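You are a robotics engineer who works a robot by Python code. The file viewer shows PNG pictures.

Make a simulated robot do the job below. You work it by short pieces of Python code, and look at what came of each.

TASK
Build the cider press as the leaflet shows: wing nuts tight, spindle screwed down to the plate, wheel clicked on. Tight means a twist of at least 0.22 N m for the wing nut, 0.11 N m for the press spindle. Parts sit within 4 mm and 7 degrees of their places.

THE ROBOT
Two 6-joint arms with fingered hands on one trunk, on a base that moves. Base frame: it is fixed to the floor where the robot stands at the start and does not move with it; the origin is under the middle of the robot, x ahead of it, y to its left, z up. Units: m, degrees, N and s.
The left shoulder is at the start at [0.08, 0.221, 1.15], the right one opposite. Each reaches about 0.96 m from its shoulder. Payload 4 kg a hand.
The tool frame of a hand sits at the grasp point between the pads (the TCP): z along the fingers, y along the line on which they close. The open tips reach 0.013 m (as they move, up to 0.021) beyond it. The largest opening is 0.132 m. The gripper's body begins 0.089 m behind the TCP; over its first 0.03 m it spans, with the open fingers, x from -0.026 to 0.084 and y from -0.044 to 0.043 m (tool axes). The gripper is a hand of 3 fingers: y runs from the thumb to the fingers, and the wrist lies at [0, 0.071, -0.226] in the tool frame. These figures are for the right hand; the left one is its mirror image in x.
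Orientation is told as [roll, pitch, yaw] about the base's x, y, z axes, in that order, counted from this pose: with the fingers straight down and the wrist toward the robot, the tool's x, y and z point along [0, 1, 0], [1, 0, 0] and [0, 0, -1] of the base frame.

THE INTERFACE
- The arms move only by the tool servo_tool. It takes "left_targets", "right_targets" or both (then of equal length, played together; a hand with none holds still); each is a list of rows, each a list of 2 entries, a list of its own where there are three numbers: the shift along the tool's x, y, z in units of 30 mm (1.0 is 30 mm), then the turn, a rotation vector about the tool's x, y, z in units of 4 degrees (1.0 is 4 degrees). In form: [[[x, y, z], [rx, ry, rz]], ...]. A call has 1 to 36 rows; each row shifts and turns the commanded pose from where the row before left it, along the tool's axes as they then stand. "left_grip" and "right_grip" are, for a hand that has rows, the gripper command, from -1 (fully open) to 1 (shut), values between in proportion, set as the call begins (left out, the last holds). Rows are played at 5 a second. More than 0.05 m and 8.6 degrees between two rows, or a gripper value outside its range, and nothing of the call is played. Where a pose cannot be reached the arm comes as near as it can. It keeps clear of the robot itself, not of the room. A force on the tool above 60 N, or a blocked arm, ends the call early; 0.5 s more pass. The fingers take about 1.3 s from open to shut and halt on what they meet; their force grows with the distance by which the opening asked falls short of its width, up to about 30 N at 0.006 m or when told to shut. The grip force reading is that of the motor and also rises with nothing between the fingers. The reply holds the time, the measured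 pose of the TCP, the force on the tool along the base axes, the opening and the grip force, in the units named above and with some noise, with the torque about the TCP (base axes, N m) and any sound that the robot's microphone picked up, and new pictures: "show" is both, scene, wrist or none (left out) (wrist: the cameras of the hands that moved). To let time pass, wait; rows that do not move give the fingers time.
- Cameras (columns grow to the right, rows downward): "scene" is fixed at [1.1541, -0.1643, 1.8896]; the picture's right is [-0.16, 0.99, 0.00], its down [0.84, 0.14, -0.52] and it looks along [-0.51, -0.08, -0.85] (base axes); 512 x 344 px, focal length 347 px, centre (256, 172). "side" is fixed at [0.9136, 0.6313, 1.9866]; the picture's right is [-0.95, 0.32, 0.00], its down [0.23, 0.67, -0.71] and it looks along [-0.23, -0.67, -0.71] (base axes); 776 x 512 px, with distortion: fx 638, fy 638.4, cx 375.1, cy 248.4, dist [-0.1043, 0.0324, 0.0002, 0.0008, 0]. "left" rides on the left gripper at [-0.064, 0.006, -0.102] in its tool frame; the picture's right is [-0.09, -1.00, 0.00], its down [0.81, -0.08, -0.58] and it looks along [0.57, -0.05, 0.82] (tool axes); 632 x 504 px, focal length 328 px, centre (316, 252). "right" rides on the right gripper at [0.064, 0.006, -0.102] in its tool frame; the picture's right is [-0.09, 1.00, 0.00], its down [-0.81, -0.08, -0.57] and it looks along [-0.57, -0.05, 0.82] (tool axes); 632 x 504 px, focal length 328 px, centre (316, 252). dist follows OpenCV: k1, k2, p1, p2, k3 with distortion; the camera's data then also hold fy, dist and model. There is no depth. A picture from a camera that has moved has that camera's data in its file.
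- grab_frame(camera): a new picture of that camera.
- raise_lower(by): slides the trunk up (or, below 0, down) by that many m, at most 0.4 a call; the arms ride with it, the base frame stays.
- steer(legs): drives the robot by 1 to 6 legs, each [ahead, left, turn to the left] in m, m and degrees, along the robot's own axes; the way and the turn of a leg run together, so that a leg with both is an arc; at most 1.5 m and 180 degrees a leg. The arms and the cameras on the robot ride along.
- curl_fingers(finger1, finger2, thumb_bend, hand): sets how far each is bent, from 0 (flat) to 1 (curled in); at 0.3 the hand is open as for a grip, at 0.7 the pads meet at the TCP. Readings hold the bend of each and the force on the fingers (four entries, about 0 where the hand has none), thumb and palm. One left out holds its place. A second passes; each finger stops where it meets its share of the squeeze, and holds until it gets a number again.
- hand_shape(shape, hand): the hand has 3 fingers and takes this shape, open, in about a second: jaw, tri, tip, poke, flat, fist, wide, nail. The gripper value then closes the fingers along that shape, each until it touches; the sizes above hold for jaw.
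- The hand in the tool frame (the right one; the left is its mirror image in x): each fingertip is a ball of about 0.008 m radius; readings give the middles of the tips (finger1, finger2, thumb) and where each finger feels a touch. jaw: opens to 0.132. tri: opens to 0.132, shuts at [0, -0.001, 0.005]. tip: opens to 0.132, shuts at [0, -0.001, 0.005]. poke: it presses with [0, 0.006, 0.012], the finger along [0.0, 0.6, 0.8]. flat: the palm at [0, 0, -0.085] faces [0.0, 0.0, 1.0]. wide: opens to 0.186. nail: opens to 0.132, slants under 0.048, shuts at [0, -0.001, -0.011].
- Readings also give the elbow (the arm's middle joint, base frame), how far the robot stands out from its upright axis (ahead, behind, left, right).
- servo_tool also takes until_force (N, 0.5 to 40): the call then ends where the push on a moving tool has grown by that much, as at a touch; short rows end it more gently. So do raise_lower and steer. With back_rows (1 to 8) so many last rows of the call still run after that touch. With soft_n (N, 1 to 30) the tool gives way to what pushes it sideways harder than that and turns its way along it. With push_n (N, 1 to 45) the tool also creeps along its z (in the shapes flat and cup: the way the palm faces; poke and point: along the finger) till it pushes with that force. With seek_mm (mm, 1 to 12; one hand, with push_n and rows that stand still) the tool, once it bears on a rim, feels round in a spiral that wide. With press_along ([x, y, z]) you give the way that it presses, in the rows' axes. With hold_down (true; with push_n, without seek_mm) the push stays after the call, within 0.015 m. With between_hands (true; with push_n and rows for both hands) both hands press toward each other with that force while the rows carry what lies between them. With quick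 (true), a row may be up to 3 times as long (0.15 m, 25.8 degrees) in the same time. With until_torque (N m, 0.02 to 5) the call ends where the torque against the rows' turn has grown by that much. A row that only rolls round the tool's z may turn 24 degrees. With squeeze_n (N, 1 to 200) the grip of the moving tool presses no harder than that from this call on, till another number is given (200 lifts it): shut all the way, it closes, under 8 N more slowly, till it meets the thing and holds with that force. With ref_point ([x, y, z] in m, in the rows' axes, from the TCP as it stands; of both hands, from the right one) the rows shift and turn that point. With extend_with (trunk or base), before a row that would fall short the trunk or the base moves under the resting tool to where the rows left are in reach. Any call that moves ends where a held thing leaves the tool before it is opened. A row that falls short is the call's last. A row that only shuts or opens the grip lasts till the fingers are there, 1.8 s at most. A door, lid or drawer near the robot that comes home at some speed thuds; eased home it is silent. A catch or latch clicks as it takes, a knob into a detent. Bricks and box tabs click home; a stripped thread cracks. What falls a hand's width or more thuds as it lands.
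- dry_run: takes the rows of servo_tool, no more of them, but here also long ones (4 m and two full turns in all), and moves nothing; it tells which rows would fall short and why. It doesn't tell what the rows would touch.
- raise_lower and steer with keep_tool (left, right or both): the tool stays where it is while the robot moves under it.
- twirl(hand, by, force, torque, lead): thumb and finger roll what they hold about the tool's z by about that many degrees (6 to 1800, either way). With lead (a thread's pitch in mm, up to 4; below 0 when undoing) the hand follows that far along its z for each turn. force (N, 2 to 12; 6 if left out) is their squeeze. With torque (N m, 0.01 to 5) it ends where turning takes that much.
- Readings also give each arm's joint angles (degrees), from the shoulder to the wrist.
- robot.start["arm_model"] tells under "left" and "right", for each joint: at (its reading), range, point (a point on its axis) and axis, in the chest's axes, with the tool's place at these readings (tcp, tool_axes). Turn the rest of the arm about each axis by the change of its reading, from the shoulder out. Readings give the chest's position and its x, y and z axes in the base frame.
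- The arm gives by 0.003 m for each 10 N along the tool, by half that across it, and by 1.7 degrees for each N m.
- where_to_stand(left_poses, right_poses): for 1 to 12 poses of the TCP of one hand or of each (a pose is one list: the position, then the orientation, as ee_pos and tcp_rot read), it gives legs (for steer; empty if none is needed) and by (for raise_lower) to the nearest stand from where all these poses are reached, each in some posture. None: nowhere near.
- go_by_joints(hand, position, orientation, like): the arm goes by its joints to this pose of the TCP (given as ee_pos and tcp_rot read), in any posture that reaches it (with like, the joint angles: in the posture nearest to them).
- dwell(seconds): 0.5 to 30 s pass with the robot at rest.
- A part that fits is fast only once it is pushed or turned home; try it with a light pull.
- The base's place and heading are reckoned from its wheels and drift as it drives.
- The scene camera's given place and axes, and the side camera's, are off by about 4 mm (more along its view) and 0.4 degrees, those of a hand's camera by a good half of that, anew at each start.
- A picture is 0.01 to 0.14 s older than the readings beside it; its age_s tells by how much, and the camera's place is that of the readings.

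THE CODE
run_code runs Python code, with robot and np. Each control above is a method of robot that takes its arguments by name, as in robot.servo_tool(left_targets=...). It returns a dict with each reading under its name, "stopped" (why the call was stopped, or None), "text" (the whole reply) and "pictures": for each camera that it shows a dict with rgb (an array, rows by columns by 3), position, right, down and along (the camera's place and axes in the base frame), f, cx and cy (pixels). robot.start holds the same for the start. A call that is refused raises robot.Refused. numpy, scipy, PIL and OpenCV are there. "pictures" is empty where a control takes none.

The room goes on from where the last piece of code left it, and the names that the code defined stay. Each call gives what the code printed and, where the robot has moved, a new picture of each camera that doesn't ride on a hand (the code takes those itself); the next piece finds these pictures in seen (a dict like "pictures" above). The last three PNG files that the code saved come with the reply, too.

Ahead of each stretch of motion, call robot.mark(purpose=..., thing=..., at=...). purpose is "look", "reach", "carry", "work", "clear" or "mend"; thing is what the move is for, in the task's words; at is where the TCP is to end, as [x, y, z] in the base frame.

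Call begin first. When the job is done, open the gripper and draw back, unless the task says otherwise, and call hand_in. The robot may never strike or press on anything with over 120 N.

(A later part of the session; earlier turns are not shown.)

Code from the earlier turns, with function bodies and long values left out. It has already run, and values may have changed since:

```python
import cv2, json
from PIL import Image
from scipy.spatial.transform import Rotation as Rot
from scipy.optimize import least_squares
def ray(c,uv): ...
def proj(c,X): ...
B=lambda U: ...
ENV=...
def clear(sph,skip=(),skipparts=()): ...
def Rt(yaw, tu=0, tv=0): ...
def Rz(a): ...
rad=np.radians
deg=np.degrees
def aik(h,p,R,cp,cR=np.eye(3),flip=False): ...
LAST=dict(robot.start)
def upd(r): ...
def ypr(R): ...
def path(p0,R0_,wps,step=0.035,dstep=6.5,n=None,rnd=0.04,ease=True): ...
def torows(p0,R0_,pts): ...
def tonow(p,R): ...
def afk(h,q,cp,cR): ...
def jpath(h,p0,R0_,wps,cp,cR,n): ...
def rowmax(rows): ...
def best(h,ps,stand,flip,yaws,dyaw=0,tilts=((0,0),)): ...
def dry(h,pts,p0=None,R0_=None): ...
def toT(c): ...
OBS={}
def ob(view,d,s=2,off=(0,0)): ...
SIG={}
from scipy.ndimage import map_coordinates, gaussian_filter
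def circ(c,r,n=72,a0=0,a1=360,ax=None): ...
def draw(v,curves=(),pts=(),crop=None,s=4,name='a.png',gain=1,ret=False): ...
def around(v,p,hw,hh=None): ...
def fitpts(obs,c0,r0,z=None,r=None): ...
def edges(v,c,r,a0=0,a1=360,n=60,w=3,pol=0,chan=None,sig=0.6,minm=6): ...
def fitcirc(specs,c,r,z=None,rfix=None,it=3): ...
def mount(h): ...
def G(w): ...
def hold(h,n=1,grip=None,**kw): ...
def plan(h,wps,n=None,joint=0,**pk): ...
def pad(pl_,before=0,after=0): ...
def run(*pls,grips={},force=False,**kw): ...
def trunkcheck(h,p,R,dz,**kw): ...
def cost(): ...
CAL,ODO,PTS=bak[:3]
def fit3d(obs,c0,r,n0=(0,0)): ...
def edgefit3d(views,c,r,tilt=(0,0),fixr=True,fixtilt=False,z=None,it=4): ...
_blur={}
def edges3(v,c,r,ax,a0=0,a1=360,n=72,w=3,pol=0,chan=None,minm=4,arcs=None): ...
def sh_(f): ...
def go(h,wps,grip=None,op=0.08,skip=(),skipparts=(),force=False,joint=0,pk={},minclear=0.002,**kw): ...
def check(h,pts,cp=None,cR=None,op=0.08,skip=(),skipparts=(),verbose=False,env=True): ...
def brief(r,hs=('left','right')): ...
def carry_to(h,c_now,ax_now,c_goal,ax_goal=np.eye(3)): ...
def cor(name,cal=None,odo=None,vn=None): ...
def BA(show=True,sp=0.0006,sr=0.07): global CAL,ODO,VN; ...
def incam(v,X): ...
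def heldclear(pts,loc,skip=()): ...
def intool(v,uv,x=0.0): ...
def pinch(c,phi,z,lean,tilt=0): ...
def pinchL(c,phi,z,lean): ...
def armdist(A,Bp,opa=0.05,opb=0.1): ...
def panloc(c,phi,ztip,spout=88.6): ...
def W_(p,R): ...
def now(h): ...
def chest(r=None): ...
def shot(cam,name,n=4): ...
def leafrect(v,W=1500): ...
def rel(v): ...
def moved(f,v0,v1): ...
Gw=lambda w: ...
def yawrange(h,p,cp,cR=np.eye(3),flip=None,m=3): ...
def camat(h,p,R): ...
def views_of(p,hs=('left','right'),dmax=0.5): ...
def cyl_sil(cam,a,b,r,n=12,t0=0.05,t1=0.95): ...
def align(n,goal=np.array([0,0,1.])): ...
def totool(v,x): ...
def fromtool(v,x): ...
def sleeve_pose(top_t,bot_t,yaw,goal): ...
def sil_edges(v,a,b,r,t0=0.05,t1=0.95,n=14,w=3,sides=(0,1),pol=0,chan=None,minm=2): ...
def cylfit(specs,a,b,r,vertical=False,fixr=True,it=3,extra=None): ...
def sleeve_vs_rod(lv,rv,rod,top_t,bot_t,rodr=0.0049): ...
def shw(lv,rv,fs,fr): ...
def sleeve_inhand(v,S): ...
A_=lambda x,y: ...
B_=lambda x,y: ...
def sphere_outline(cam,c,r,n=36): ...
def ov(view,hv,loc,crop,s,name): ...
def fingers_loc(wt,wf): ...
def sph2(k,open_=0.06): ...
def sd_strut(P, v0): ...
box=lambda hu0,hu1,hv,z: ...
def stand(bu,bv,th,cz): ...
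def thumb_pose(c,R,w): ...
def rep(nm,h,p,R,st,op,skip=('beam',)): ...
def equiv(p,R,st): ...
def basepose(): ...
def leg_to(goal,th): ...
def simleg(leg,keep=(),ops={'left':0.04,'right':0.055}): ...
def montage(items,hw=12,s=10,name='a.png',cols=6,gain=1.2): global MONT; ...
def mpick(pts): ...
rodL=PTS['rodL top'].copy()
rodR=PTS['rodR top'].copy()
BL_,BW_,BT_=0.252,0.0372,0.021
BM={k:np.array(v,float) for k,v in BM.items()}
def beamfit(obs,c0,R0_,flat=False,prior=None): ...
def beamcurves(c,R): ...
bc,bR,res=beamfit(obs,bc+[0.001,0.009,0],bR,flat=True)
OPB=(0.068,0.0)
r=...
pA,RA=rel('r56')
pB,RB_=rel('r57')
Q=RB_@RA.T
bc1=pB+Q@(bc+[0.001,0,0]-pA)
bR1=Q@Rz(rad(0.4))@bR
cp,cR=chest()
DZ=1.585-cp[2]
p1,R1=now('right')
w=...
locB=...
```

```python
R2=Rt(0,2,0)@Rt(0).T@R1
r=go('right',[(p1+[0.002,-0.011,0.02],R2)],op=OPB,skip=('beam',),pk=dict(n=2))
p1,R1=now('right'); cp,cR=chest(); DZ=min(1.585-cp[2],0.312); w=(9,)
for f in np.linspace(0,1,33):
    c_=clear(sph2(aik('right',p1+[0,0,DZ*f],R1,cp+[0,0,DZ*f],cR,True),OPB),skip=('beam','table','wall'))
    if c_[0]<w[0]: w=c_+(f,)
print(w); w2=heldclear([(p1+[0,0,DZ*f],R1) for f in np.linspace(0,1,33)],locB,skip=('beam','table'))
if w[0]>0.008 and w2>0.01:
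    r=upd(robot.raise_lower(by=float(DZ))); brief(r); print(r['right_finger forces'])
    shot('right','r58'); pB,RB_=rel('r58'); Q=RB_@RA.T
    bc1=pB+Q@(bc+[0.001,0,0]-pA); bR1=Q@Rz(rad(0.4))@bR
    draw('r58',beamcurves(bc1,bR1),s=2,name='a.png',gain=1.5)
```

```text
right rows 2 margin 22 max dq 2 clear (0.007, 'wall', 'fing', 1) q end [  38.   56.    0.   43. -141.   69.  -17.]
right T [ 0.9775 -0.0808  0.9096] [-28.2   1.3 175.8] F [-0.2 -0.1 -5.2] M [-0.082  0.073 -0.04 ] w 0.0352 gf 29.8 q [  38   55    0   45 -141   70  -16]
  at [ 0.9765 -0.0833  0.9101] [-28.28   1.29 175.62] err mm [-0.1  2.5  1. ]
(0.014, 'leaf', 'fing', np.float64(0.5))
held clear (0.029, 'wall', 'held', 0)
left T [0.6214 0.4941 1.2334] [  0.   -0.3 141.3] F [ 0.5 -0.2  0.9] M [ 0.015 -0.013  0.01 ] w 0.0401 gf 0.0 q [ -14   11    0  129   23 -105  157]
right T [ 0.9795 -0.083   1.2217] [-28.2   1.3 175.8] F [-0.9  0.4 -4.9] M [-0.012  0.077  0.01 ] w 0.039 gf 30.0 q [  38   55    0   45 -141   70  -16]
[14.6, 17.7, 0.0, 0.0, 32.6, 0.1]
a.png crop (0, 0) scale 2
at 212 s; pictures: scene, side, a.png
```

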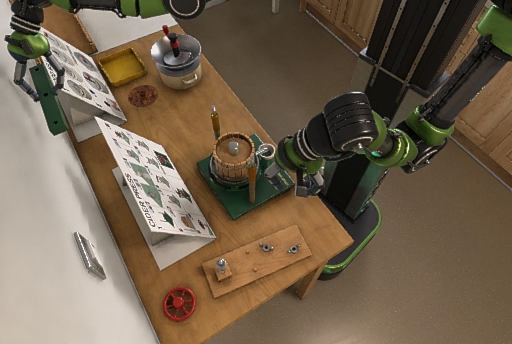

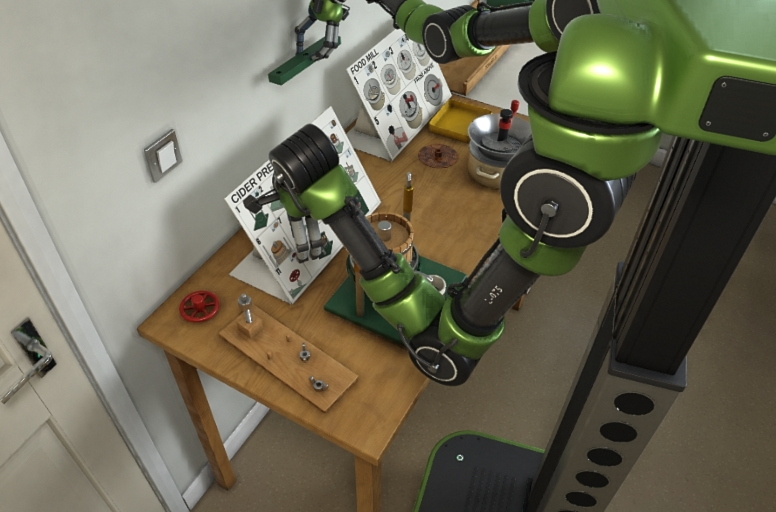

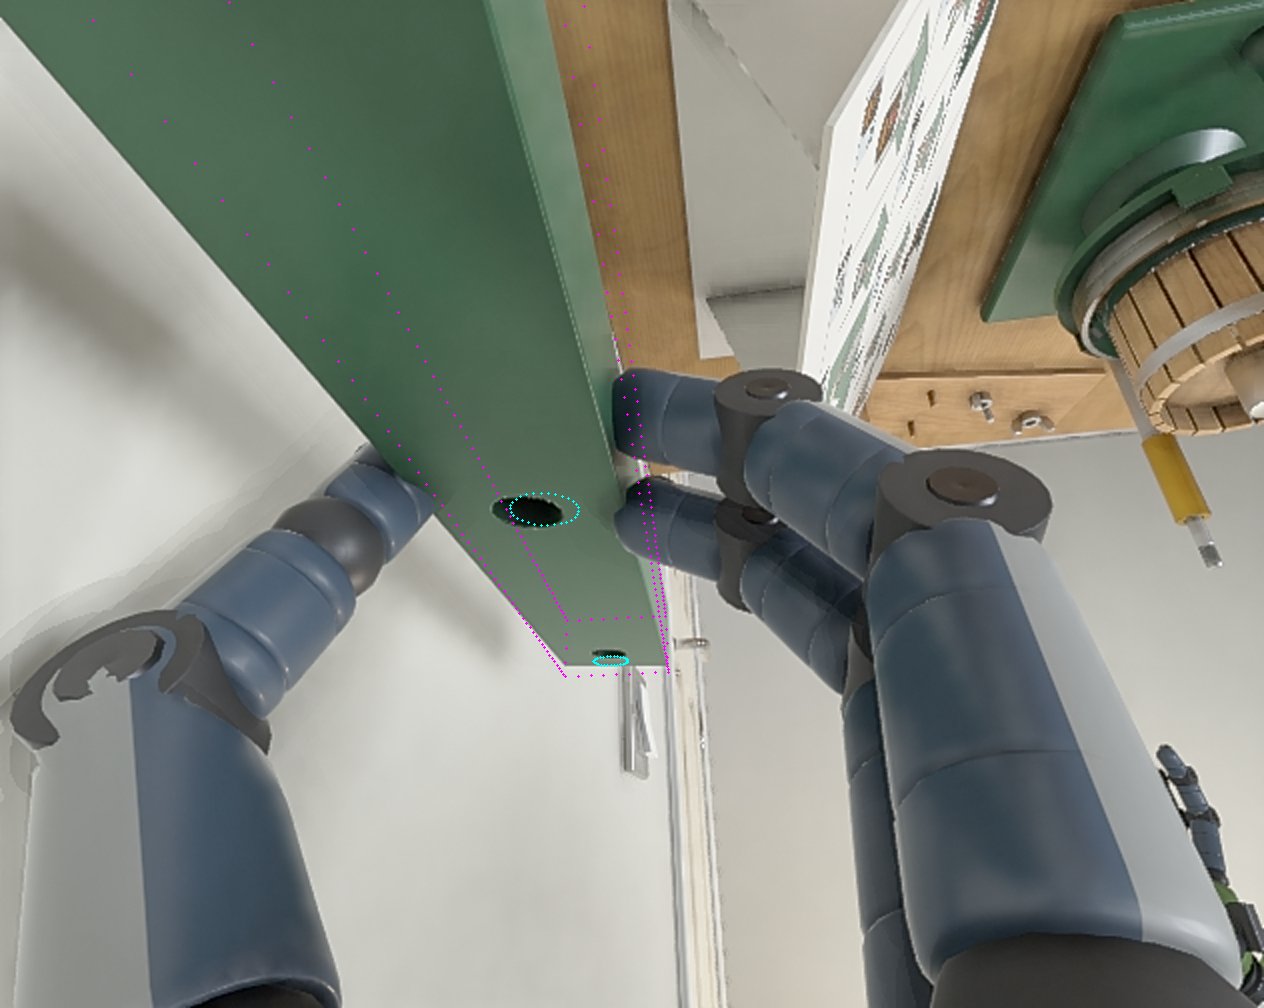

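```python
print(LAST['right_fingertips'],LAST['right_bend'],LAST['right_width'])
def line_edges(v,a,b,n=12,w=4,pol=0,chan=None,minm=1.5):
    cam=cor(v)
    if v not in _blur or _blur[v][0] is not cam['rgb']: _blur[v]=(cam['rgb'],np.stack([gaussian_filter(cam['rgb'][...,k].astype(float),0.4) for k in range(3)],-1))
    img=_blur[v][1]; Q=proj(cam,np.linspace(a,b,n)); t=Q[-1]-Q[0]; nn=np.array([t[1],-t[0]])/np.linalg.norm(t); ts=np.arange(-w,w+.01,0.1); out=[]
    for q in Q:
        S=q+ts[:,None]*nn-0.5
        if S.min()<1 or S[:,0].max()>img.shape[1]-2 or S[:,1].max()>img.shape[0]-2: continue
        pr=np.stack([map_coordinates(img[...,k],[S[:,1],S[:,0]],order=3,prefilter=False) for k in range(3)],1); g=np.gradient(pr,0.1,axis=0)
        m=np.linalg.norm(g,axis=1) if pol==0 else pol*(g@(np.array(chan) if chan is not None else np.ones(3)/3**.5)); i=m.argmax()
        if 0<i<len(ts)-1 and m[i]>minm: out.append(q+ts[i]*nn)
    return out
def beamfit2(obs,lobs,c0,R0_,wt={}):
    """obs: (view,key,uv); lobs: (view,keyA,keyB,uv) point on that edge"""
    def un(d): return c0+d[:3],Rot.from_rotvec(d[3:]).as_matrix()@R0_
    cams={v:cor(v) for v in {o[0] for o in obs+lobs}}
    def f(d):
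        c,R=un(d); o=[(proj(cams[v],c+R@BM[k])[0]-uv)*wt.get(v,1) for v,k,uv in obs]
        for v,a,b,uv in lobs:
            og,dr=ray(cams[v],uv); n=np.cross(c+R@BM[a]-og,c+R@BM[b]-og); o.append([cams[v]['f']*(n@dr)/np.linalg.norm(n)/np.linalg.norm(dr)*wt.get(v,1)])
        return np.r_[np.concatenate(o),d*0.5]
    s=least_squares(f,np.zeros(6),x_scale=1e-3,loss='soft_l1',f_scale=0.7); c,R=un(s.x)
    return c,R,np.round(s.fun[:-6],1)
def bang(R): return Rot.from_matrix(R).as_euler('xyz',degrees=True).round(2)
o58=[('r58',k,np.array(uv)/2) for k,uv in dict(h2=(528,512),h3=(609,654),c3=(564,665),c4=(666,666)).items()]
l58=[('r58','c1','c3',np.array(uv)/2) for uv in [(0,18),(190,242),(360,442)]]+[('r58','c2','c4',np.array(uv)/2) for uv in [(487,0),(545,215),(592,400)]]+[('r58','b2','b4',np.array(uv)/2) for uv in [(545,0),(585,200),(613,340)]]
bc2,bR2,res=beamfit2(o58,l58,bc1,bR1); print(bc2,bang(bR2),res)
draw('r58',beamcurves(bc2,bR2),crop=(0,0,400,360),s=3,name='a.png',gain=1.5)
print([ (bR2.T@(fromtool('r58',x)-bc2)*1000).round(1) for x in LAST['right_fingertips']])
```

```text
[[0.012, 0.0054, -0.0001], [-0.0117, 0.0048, 0.002], [0.0, -0.0448, 0.0041]] [0.72, 0.72, 0.49] 0.039
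[ 0.9958 -0.079   1.2232] [ 0.17  3.13 -3.05] [-0.7  0.4 -0.7 -0.2 -0.1  0.3  0.3  0.  -1.   0.6  2.6 -0.1 -0.1  1.3 -0.1 -0.   0. ]
a.png crop (0, 0) scale 3
[array([-24.5, -16.6,  -9.2]), array([-24.1,   5.3,   0.2]), array([25.7, -5.2, -3.4])]
at 212 s; pictures: a.png
```

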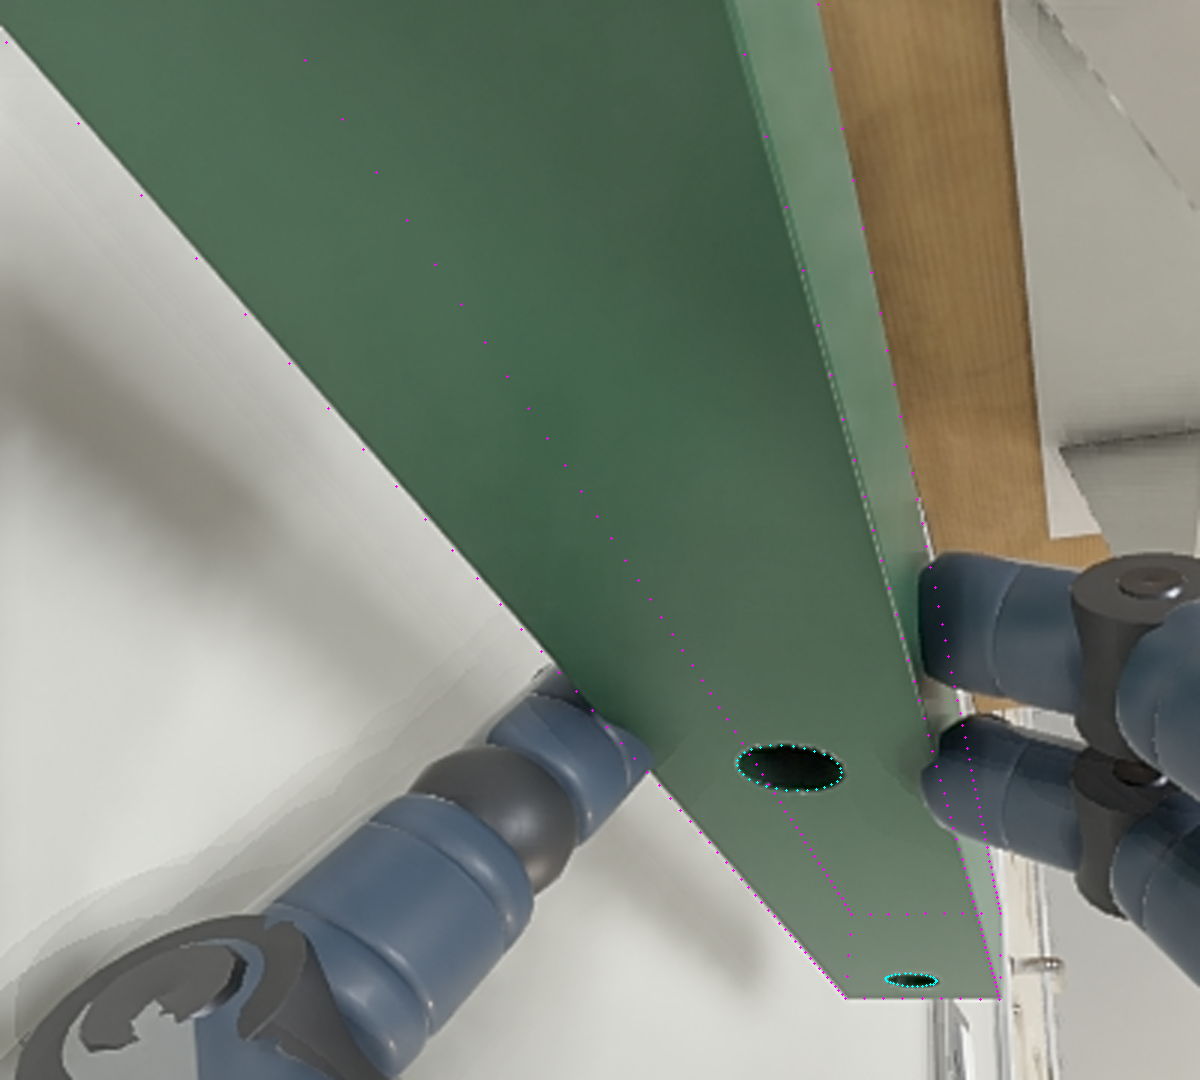

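```python
PC3=(rodL+rodR)/2; pyaw=deg(np.arctan2(-(rodL-rodR)[0],(rodL-rodR)[1])); print(PC3,pyaw,np.linalg.norm(rodL-rodR))
ENV.pop('beam',None)
pg,Rg=carry_to('right',bc2,bR2,np.r_[PC3[:2],1.1158+BT_+0.014],Rz(rad(pyaw))); print(pg,ypr(Rg))
p1,R1=now('right'); locB=[(R1.T@(bc2+bR2@np.array([x,y,z])-p1),0.0) for x in(-BW_/2,0,BW_/2) for y in np.linspace(-BL_/2,BL_/2,15) for z in(0,-BT_)]
A=plan('right',[((0.86,-0.03,1.215),R1),((0.66,0.17,1.185),Rg),(pg+[0.004,-0.003,0.014],Rg),(pg,Rg)],step=0.028,rnd=0.05)
check('right',A['pts'],op=OPB); heldclear(A['pts'],locB)
for p,y in [((0.70,0.45,1.235),147),((0.72,0.44,1.235),145),((0.68,0.46,1.235),150)]:
    c=camat('left',p,Rt(y)); print(p,y,proj(c,rodL).round(),proj(c,rodR).round(),proj(c,rodR+[0,-0.018,0.035]).round(),proj(c,rodL+[-0.018,0.018,0.035]).round()); rep('  ','left',p,Rt(y),chest(),0.1)
Bq=plan('left',[((0.71,0.445,1.235),Rt(146))],n=8); pad(Bq,before=len(A['pts'])-10); print(armdist(A,Bq,0.06,0.1)); print(dry('right',A['pts'],A['p0'],A['R0']))
```

```text
[0.6135 0.2086 1.1158] -0.7351897064830448 0.21579323737011705
[0.5941 0.2027 1.1476] [-28.15   4.29 177.96]
right rows 20 margin 7 max dq 11 clear (0.021, 'wall', 'fing', 0) q end [  16.  -23.    0.  139. -155.   71.    8.]
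held clear (0.013, 'rods', 'held', 19)
(0.7, 0.45, 1.235) 147 [[301. 309.]] [[382. 418.]] [[392. 453.]] [[271. 333.]]
   [-19  21   0 114  16 -97 163] 9 {}
(0.72, 0.44, 1.235) 145 [[284. 311.]] [[374. 417.]] [[384. 452.]] [[251. 335.]]
   [-20  23   0 110  16 -96 161] 11 {}
(0.68, 0.46, 1.235) 150 [[316. 309.]] [[385. 419.]] [[394. 455.]] [[288. 332.]]
   [-19  18   0 118  14 -98 165] 7 {}
0.237
every row is in reach
at 212 s; pictures: scene, side
```

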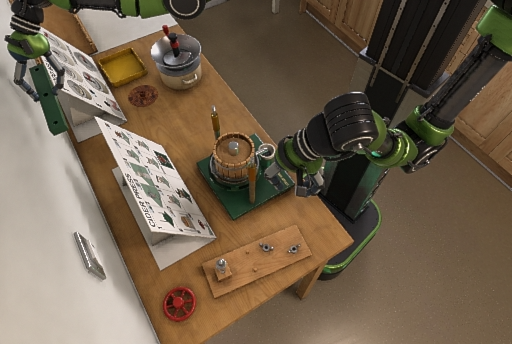

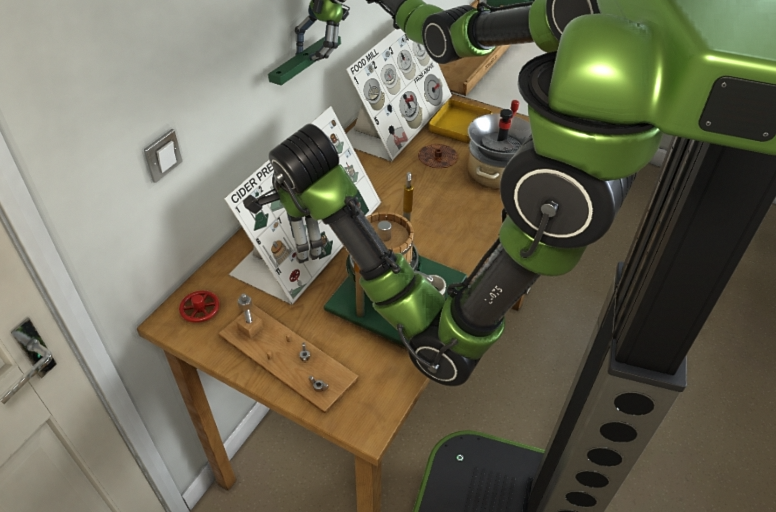

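```python
ext=A['pts']+[(pg+[0,0,-z],Rg) for z in (0.02,0.04,0.056)]
print(dry('right',ext,A['p0'],A['R0'])); check('right',ext[-3:],op=OPB,skip=('rods',),verbose=True)
Bq=plan('left',[((0.72,0.44,1.235),Rt(146))],n=8); pad(Bq,before=len(A['pts'])-10)
r=run(A,Bq,grips={'left':G(0.075)}); print(r['right_fingertips'],r['right_finger forces'])
shot('right','r59'); shot('left','l44')
pA,RA=rel('r58'); pB,RB_=rel('r59'); Q=RB_@RA.T; bc3=pB+Q@(bc2-pA); bR3=Q@bR2; print(bc3,bang(bR3))
draw('r59',beamcurves(bc3,bR3),pts=[rodL,rodR],s=2,name='a.png',gain=1.4)
draw('l44',beamcurves(bc3,bR3),pts=[rodL,rodR],crop=(200,220,460,500),s=5,name='b.png',gain=1.4)
```

```text
every row is in reach
0 [0.594 0.203 1.128] [  16.  -24.    0.  136. -154.   68.    6.] 10 (0.06, 'plate', 'fing')
1 [0.594 0.203 1.108] [  16.  -25.    0.  133. -154.   64.    5.] 10 (0.041, 'plate', 'fing')
2 [0.594 0.203 1.092] [  16.  -25.    0.  131. -153.   62.    3.] 11 (0.026, 'plate', 'fing')
right rows 3 margin 10 max dq 3 clear (0.026, 'plate', 'fing', 2) q end [  16.  -25.    0.  131. -153.   62.    3.]
right T [0.5967 0.2039 1.1477] [-28.2   4.3 177.8] F [-0.3  0.1 -4.9] M [-0.063  0.109  0.   ] w 0.0392 gf 29.8 q [  17  -23    0  139 -155   71    8]
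left T [0.7186 0.4431 1.2342] [ -0.1   0.3 146. ] F [-0.3 -0.  -0.1] M [-0.008  0.021  0.   ] w 0.0741 gf 0.0 q [-20  23   0 110  16 -95 162]
  at [0.5953 0.2028 1.1475] [-28.27   4.42 177.61] err mm [ 1.2  0.1 -0.2]
  at [0.7199 0.4408 1.2339] [ -0.1    0.18 145.84] err mm [-0.1  0.8 -1.1]
[[0.0126, 0.0045, 0.0011], [-0.0118, 0.0042, 0.001], [0.0, -0.0448, 0.0041]] [13.9, 16.9, 0.0, 0.1, 31.2, 0.1]
[0.6147 0.2086 1.1507] [ 0.13 -0.14 -1.08]
a.png crop (0, 0) scale 2
b.png crop (200, 220) scale 5
at 218 s; pictures: scene, side, a.png, b.png
```

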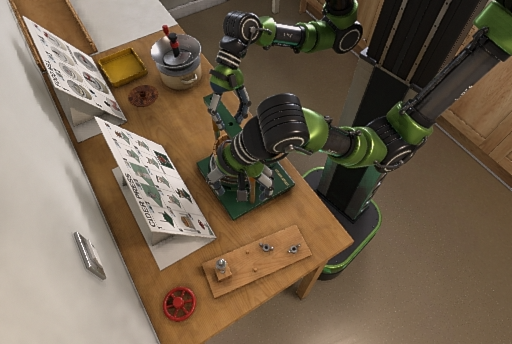

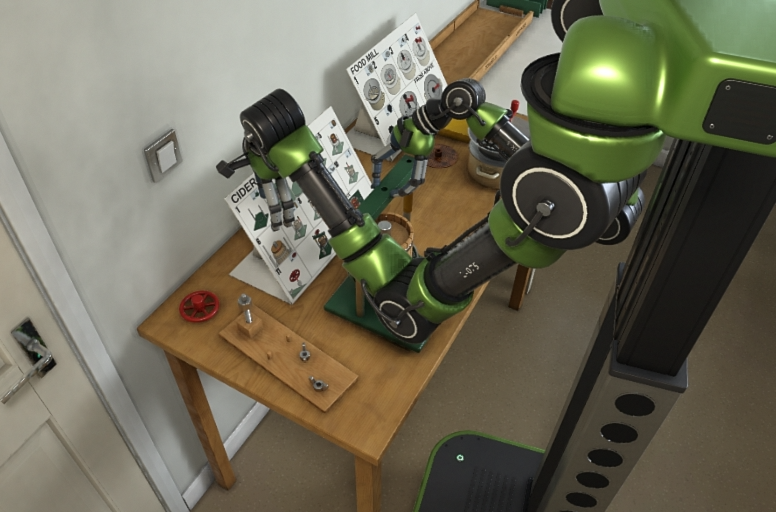

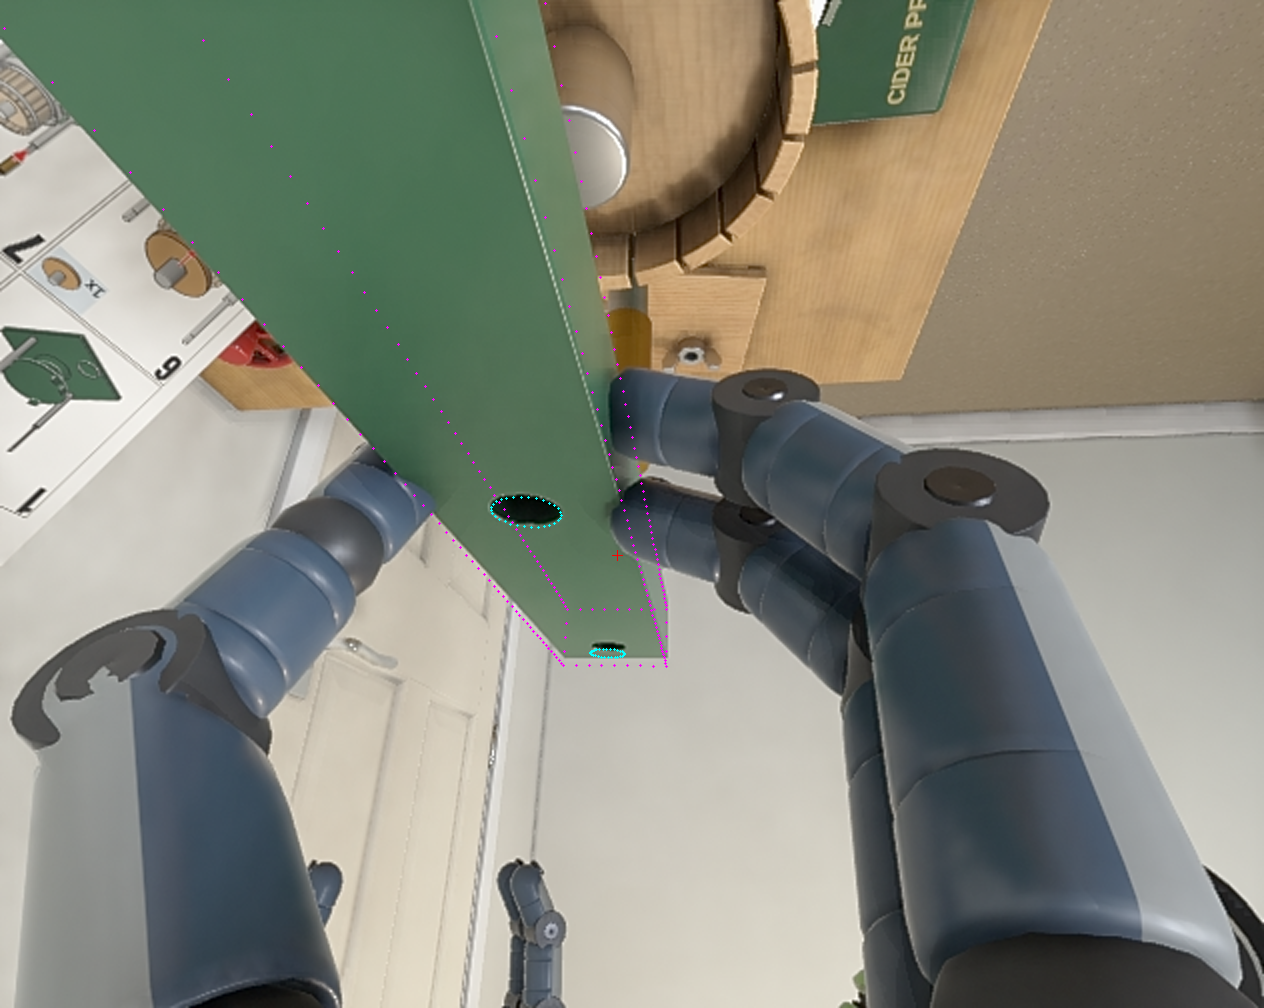

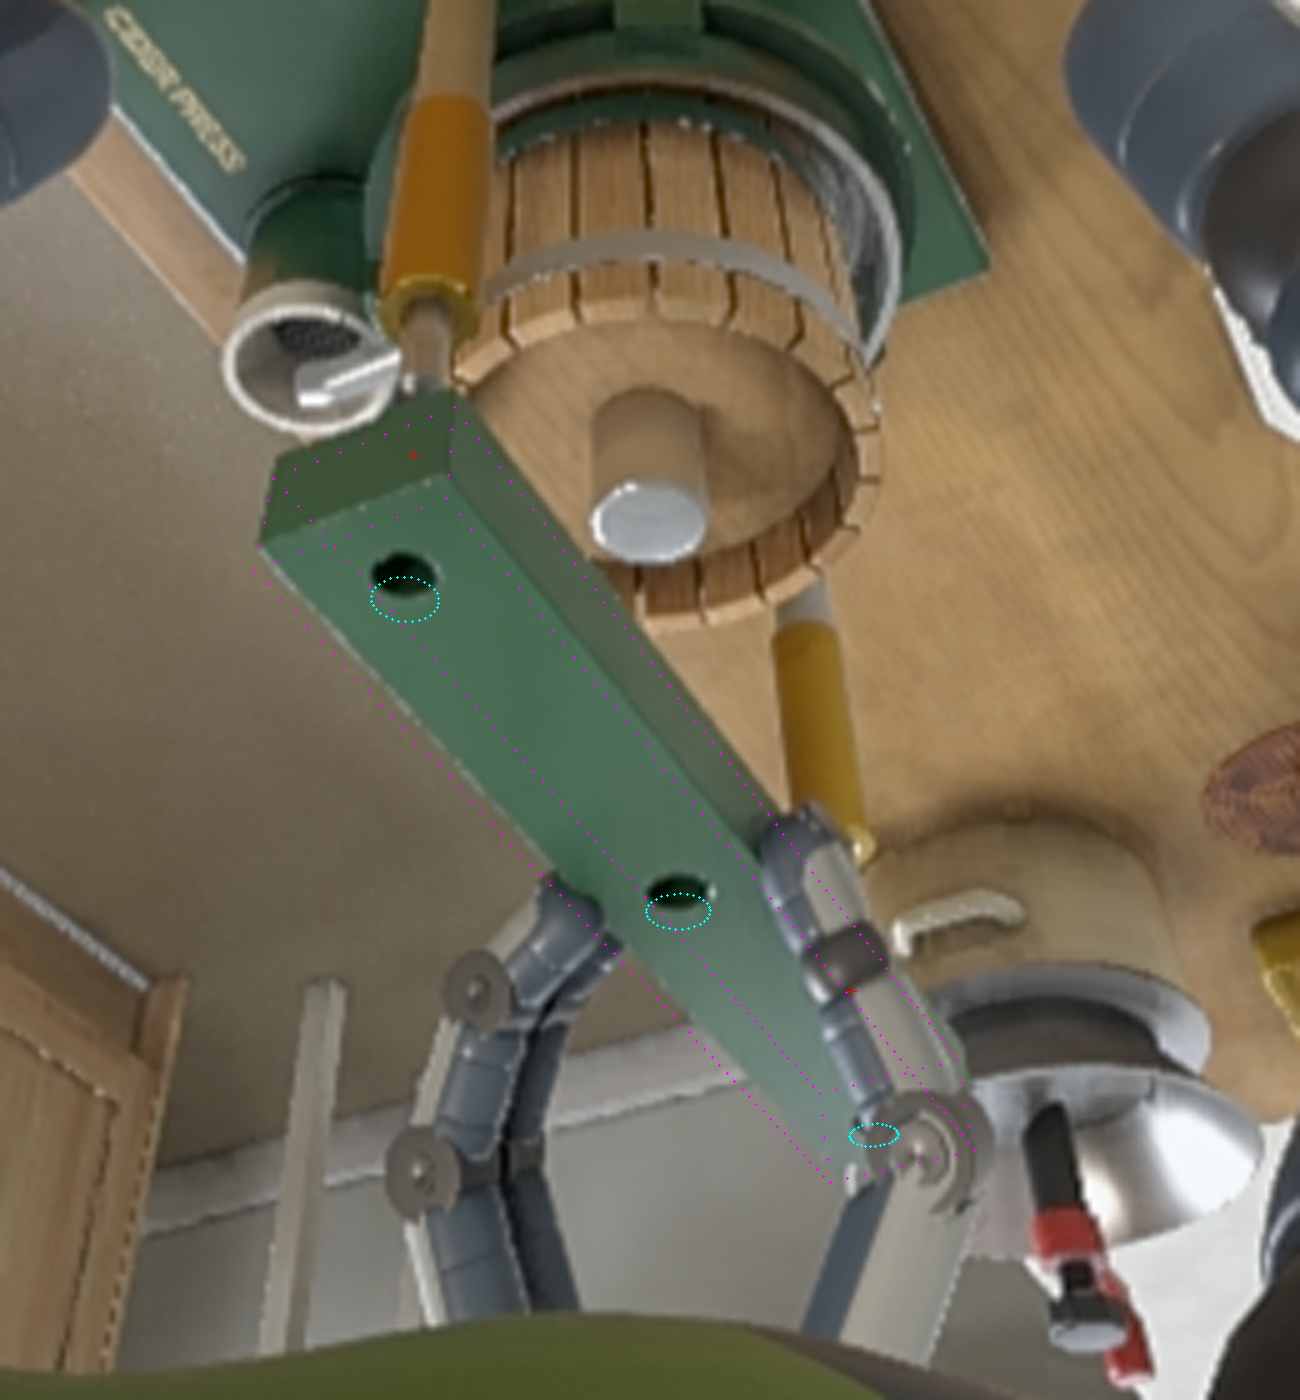

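```python
def obcirc(v,k,r,sig=0.35,**kw):
    f=edgefit3d([(v,kw)],PTS[k],r,fixr=True,fixtilt=True,z=PTS[k][2]); OBS[(v,k)]=proj(cor(v),f['c'])[0]; SIG[(v,k)]=sig; return f
f=edgefit3d([(v,dict(pol=0,w=3)) for v in('r37','r45','r46','l44','l35')],[0.6145,0.2095,1.050],0.0143,fixr=False,fixtilt=True); print(f); PTS['boss']=f['c']; rb=f['r']
PTS['slL']=np.r_[rodL[:2],1.077]; PTS['slR']=np.r_[rodR[:2],1.077]
ims=[]
for v,k,r_,kw in [('r45','boss',rb,{}),('r46','boss',rb,{}),('l44','boss',rb,{}),('l40','boss',rb,dict(w=8)),('l35','boss',rb,dict(w=5)),('r59','boss',rb,dict(w=5,arcs=[(110,270)]))]:
    f=obcirc(v,k,r_,**{**dict(pol=0,w=3),**kw}); print(v,k,f['c'],f['rms'])
    ims.append(cv2.resize(draw(v,[circ(f['c'],r_,40)],crop=around(v,f['c'],45 if v in('l40','l35','r59') else 20),s=6,ret=True,gain=1.1),(240,240)))
Image.fromarray(np.hstack(ims)).save('b.png')
montage([('l44',k) for k in('slL','txt C','txt P','base BL','base BR','base FL','nut1','nut2','leaf BL','board c1')]+[('r59',k) for k in('nut2','table corner FL','base FL','txt C','txt D','txt P','board c1','board c2','leaf TL')]+[('r45','slL'),('r46','slL'),('r45','slR'),('r46','slR'),('r58','slL')],hw=15,s=8)
```

```text
{'c': array([0.6132, 0.2105, 1.048 ]), 'ax': array([[1., 0., 0.],
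       [0., 1., 0.],
       [0., 0., 1.]]), 'tilt': array([0., 0.]), 'r': 0.01419, 'rms': 0.4, 'n': [72, 72, 72, 72, 67]}
r45 boss [0.6127 0.2102 1.048 ] 0.2
r46 boss [0.6128 0.2098 1.048 ] 0.2
l44 boss [0.6133 0.2112 1.048 ] 0.2
l40 boss [0.6142 0.2102 1.048 ] 0.79
l35 boss [0.6142 0.2107 1.048 ] 0.7
r59 boss [0.6137 0.2106 1.048 ] 0.51
at 218 s; pictures: b.png, a.png
```

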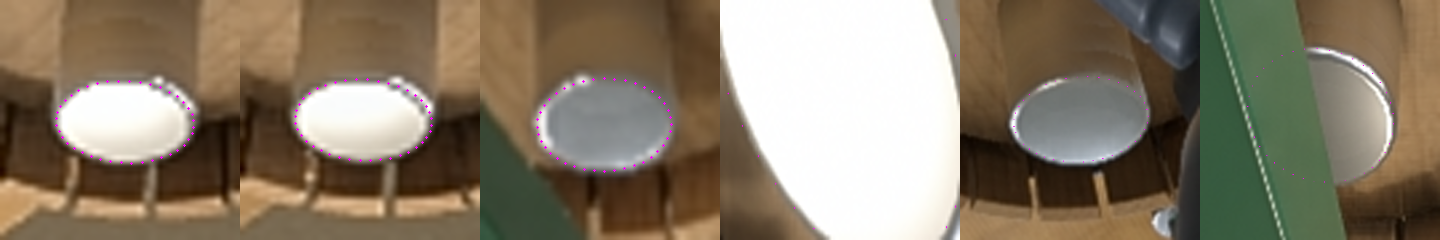

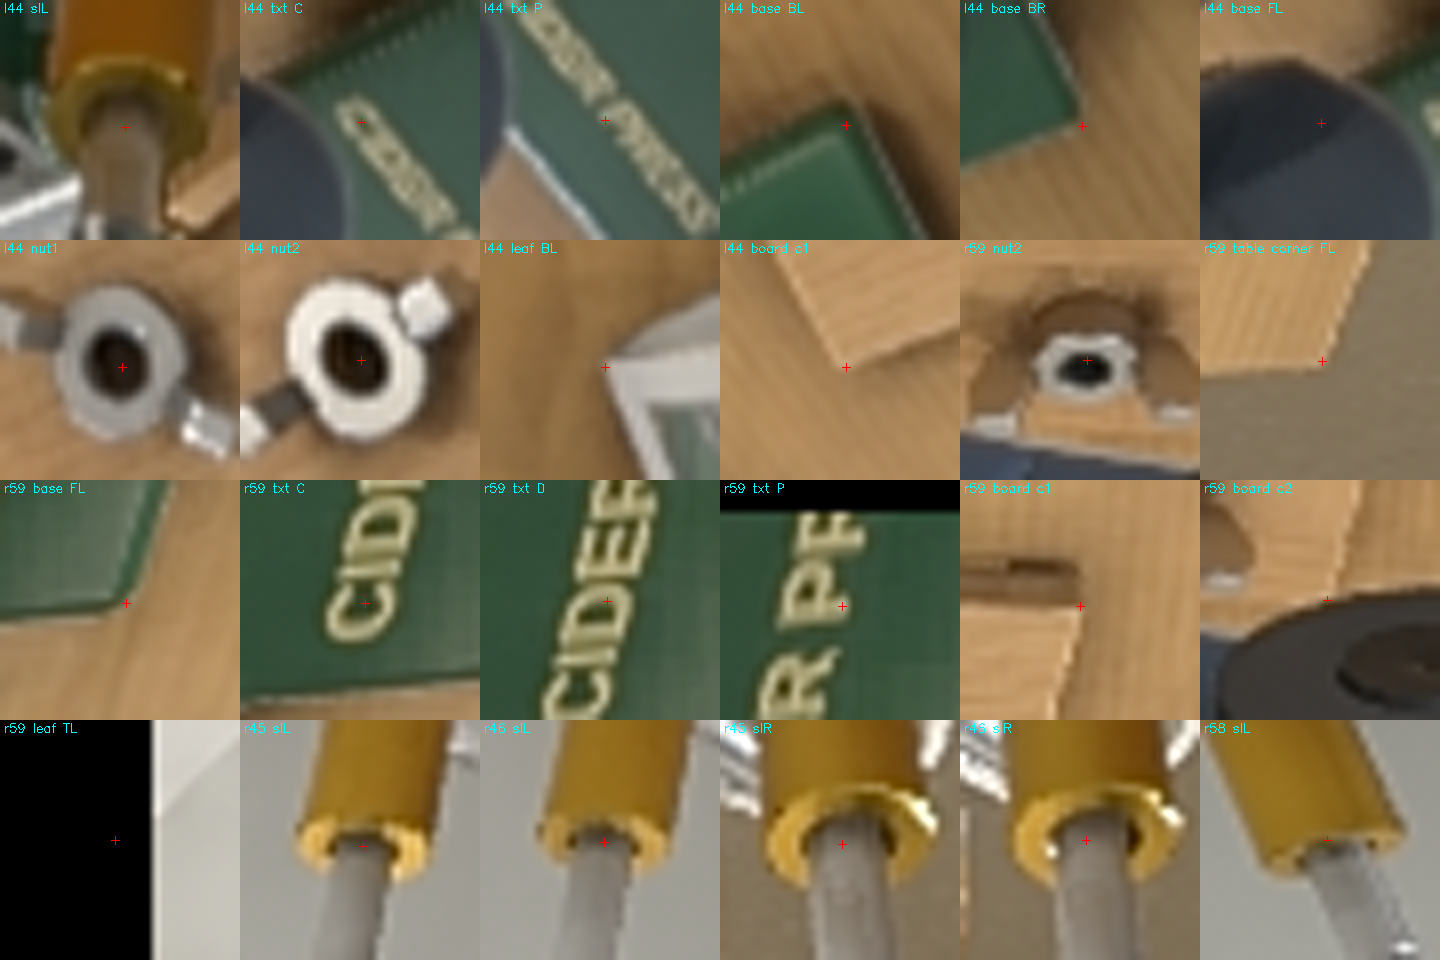

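```python
mpick([(128,115),(355,118),(1081,125),(119,362),(356,360),(604,363),(842,370),(1085,369),(1320,366),(361,613),(1080,608),(364,847),(605,841),(851,838),(1098,834),(1332,851)])
for v in('l40','l35'): OBS.pop((v,'boss'))
SIG[('l44','base BR')]=1.2; SIG[('r59','txt C')]=1.0
BA(show=['rodL top','rodR top','slL','slR','boss'])
rodL=PTS['rodL top'].copy(); rodR=PTS['rodR top'].copy()
o=[('l44',k,np.array([200,220])+np.array(uv)/5) for k,uv in dict(c3=(446,474),c4=(259,545),b3=(453,388),b4=(277,457),h3=(404,574),h2=(678,892)).items()]+[('r59',k,np.array(uv)/2) for k,uv in dict(h2=(526,510),h3=(608,647),c3=(564,657),c4=(665,659)).items()]
bc4,bR4,res=beamfit2(o,[],bc3,bR3); print(bc4,bang(bR4),res)
for k in BM: PTS['B'+k]=bc4+bR4@BM[k]
montage([('l44','B'+k) for k in('c3','c4','b3','b4','h3','h2')]+[('r59','B'+k) for k in('h2','h3','c3','c4')],hw=15,s=10,cols=5,gain=1.8)
```

```text
left [-2.   0.8 -0.8] [-0.   -0.07  0.34] sd [0.5 0.7 0.9]
right [ 1.8 -2.2  2.2] [-0.07  0.17 -0.18] sd [0.4 0.7 0.8]
side [ 2.5  0.9 -3.9] [-0.13 -0.24 -0.04] sd [3.1 3.2 2.4]
scene [ 3.  -0.1  0.5] [ 0.04 -0.4   0.02] sd [2.8 3.  2. ]
odo {0: (array([0.6, 1.5]), np.float64(-0.4)), 2: (array([ 0.9, -0.6]), np.float64(0.03)), 3: (array([-0.2, -0.4]), np.float64(-0.2))}
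view shifts {'l1': [0.1, -0.2, 0.1], 'l17': [0.4, 0.2, -0.0], 'l2': [-0.0, 0.4, -0.3], 'l20': [-0.0, 0.0, -0.0], 'l4': [-0.2, 0.2, -0.5], 'l42': [0.1, -0.5, -0.4], 'l44': [0.1, -0.3, 0.4], 'l5': [0.4, 0.2, 0.7], 'l6': [0.1, 0.4, -0.4], 'l7': [-0.4, -0.1, -0.0], 'l9': [-0.2, 0.1, 0.5], 'r0': [-0.1, -0.1, -0.0], 'r1': [-0.1, 0.2, 0.4], 'r14': [0.3, -0.5, -0.2], 'r15': [-0.0, 0.1, 0.1], 'r2': [-0.4, -0.4, 0.1], 'r22': [-0.2, 0.2, 0.7], 'r3': [-0.0, -0.3, -0.2], 'r4': [-0.1, -0.4, -0.6], 'r45': [-0.2, -0.4, -0.4], 'r46': [0.3, 0.0, -0.1], 'r47': [-0.2, 0.3, -0.0], 'r48': [-0.1, 0.5, 0.7], 'r58': [0.2, -0.0, -0.3], 'r59': [-0.3, -0.1, -0.2], 'r6': [0.4, 0.4, 0.2], 'r7': [0.2, -0.1, -0.2], 'r_pre': [0.2, 0.1, -0.0]}
rodL top [0.6149 0.3164 1.1154] [0.5 0.5 1. ] {'side': 0.4, 'scene': 0.2, 'r_pre': 0.4, 'l6': 0.2, 'l17': 0.2, 'l20': 0.3, 'r45': 0.5, 'r46': 0.1, 'l42': 0.3}
rodR top [0.6122 0.1007 1.1154] [0.5 0.5 1.1] {'side': 0.5, 'scene': 0.3, 'r1': 0.3, 'r45': 0.3, 'r46': 0.3}
boss [0.6132 0.2099 1.0483] [0.5 0.6 1.1] {'r45': 0.1, 'r46': 0.1, 'l44': 0.1, 'r59': 0.1}
slL [0.6153 0.3166 1.0772] [0.7 0.8 1.1] {'l44': 0.7, 'r45': 0.3, 'r46': 0.2, 'r58': 0.6}
slR [0.6052 0.105  1.0701] [45.1 37.7 44. ] {'r45': 0.1, 'r46': 0.1}
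[0.615  0.2097 1.1492] [-0.69  0.01 -1.12] [-0.2 -0.1 -1.   0.2  0.1 -0.4 -0.7 -0.  -0.1  0.4 -0.6  0.9 -0.2 -0.2 -0.8 -0.5 -0.4  0.4 -0.1 -0.3]
at 218 s; pictures: a.png
```

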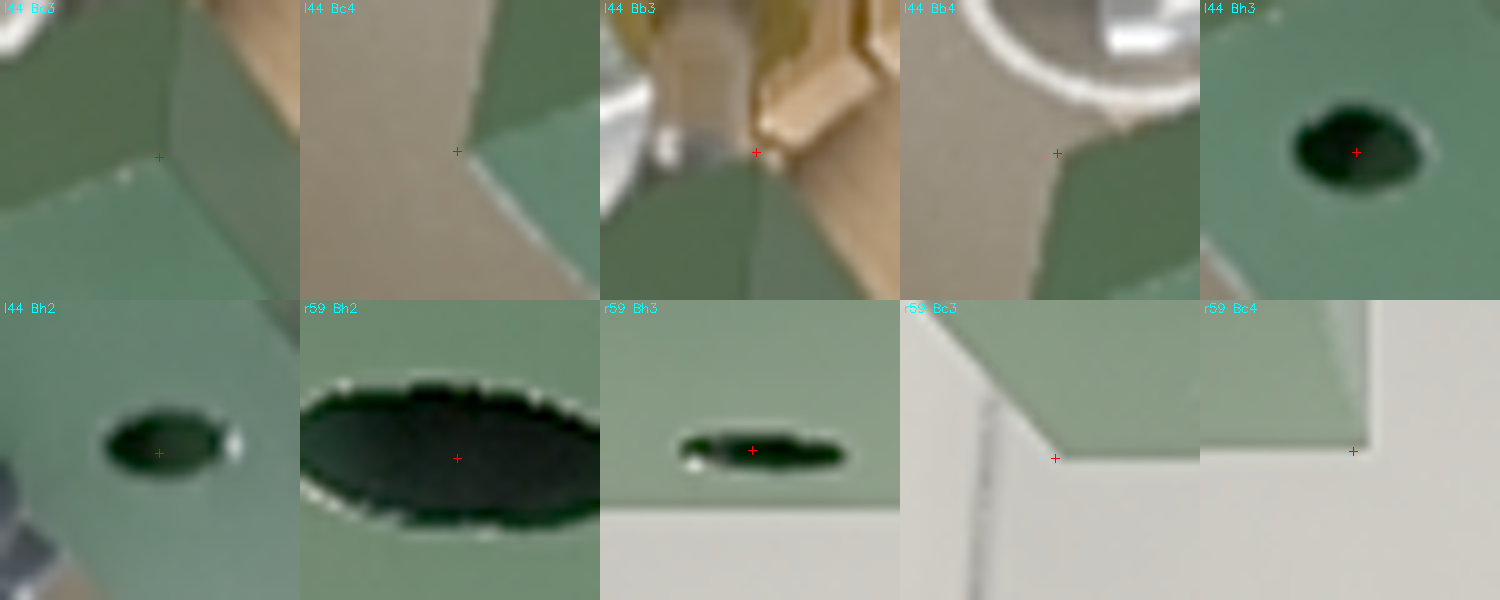

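```python
def beam_edges(c,R,specs):
    L=[]
    for v,a,b,t0,t1,kw in specs:
        A_=c+R@(BM[a]+(BM[b]-BM[a])*t0); B_=c+R@(BM[a]+(BM[b]-BM[a])*t1)
        L+=[(v,a,b,uv) for uv in line_edges(v,A_,B_,**kw)]
    return L
def specs(lv,rv): return [(lv,'c4','c2',0.03,0.38,dict(n=6,w=2.5)),(lv,'c4','c2',0.62,0.95,dict(n=6,w=2.5)),(lv,'b3','b1',0.03,0.4,dict(n=6,w=2.5)),(lv,'c3','c1',0.03,0.4,dict(n=5,w=2,minm=0.8)),
   (rv,'c1','c3',0.22,0.42,dict(n=6,w=5)),(rv,'c1','c3',0.6,0.97,dict(n=4,w=3)),(rv,'b2','b4',0.2,0.42,dict(n=6,w=5))]
o=[('l44',k,np.array([200,220])+np.array(uv)/5) for k,uv in dict(c3=(446,474),c4=(259,545),b3=(453,388),b4=(277,457),h3=(405,574),h2=(680,892)).items()]+[('r59',k,np.array(uv)/2) for k,uv in dict(h2=(526,510),h3=(608,647),c3=(564,657),c4=(666,658)).items()]
for it in range(2):
    L=beam_edges(bc4,bR4,specs('l44','r59')); bc4,bR4,res=beamfit2(o,L,bc4,bR4,wt={'r59':0.6}); print(bc4,bang(bR4))
print(res)
def holes(c,R): 
    for k,rod in(('h3',rodL),('h1',rodR)): print(k,'bottom mouth - rod top mm',((c+R@(BM[k]-[0,0,BT_])-rod)*1000).round(1))
holes(bc4,bR4)
# rods as seen in the left picture
for nm,rod,z0,z1,r_ in(('L thin',rodL,1.085,1.098,0.0049),('L low',rodL,0.93,1.0,0.009),('L sleeve',rodL,1.012,1.07,0.0108),('R sleeve',rodR,1.012,1.055,0.0108)):
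    f=cylfit([('l44',dict(w=2.5))],np.r_[rod[:2],z1],np.r_[rod[:2],z0],r_,vertical=True,fixr=False); print(nm,((f['a']-rod)[:2]*1000).round(1),f['r'],f['rms'])
draw('l44',beamcurves(bc4,bR4),pts=[rodL,rodR],crop=(235,270,405,470),s=6,name='b.png',gain=1.4)
```

```text
[0.6154 0.2094 1.1488] [-0.7  -0.7  -1.02]
[0.6154 0.2095 1.1488] [-0.7  -0.74 -1.02]
[ 0.  -0.1 -0.6 -0.3  0.6 -0.5 -0.  -0.5  0.   0.1 -0.6  0.6 -0.6 -0.8 -0.6 -0.7 -0.4  0.  -0.5 -0.5 -0.3 -0.5 -0.6 -0.7 -0.6 -0.8 -0.2  0.9 -0.9 -1.2 -0.8
 -1.1 -0.4 -0.3 -0.2 -0.6 -0.6 -0.7  0.6  0.3 -0.  -0.1 -0.2  0.5  0.7  0.7  0.2  0.2  0.1 -0.1  0.1 -0.2 -0.2 -1.  -1.  -1.2 -2.8 -1.1]
h3 bottom mouth - rod top mm [ 2.7  0.8 11.1]
h1 bottom mouth - rod top mm [ 1.5  0.5 13.7]
L thin [ 1.  -0.7] 0.00546 0.12
L low [ 0.1 -0.1] 0.00919 0.1
L sleeve [ 0.1 -0. ] 0.01096 0.13
R sleeve [ 0.7 -0.3] 0.01035 0.1
b.png crop (235, 270) scale 6
at 218 s; pictures: b.png
```

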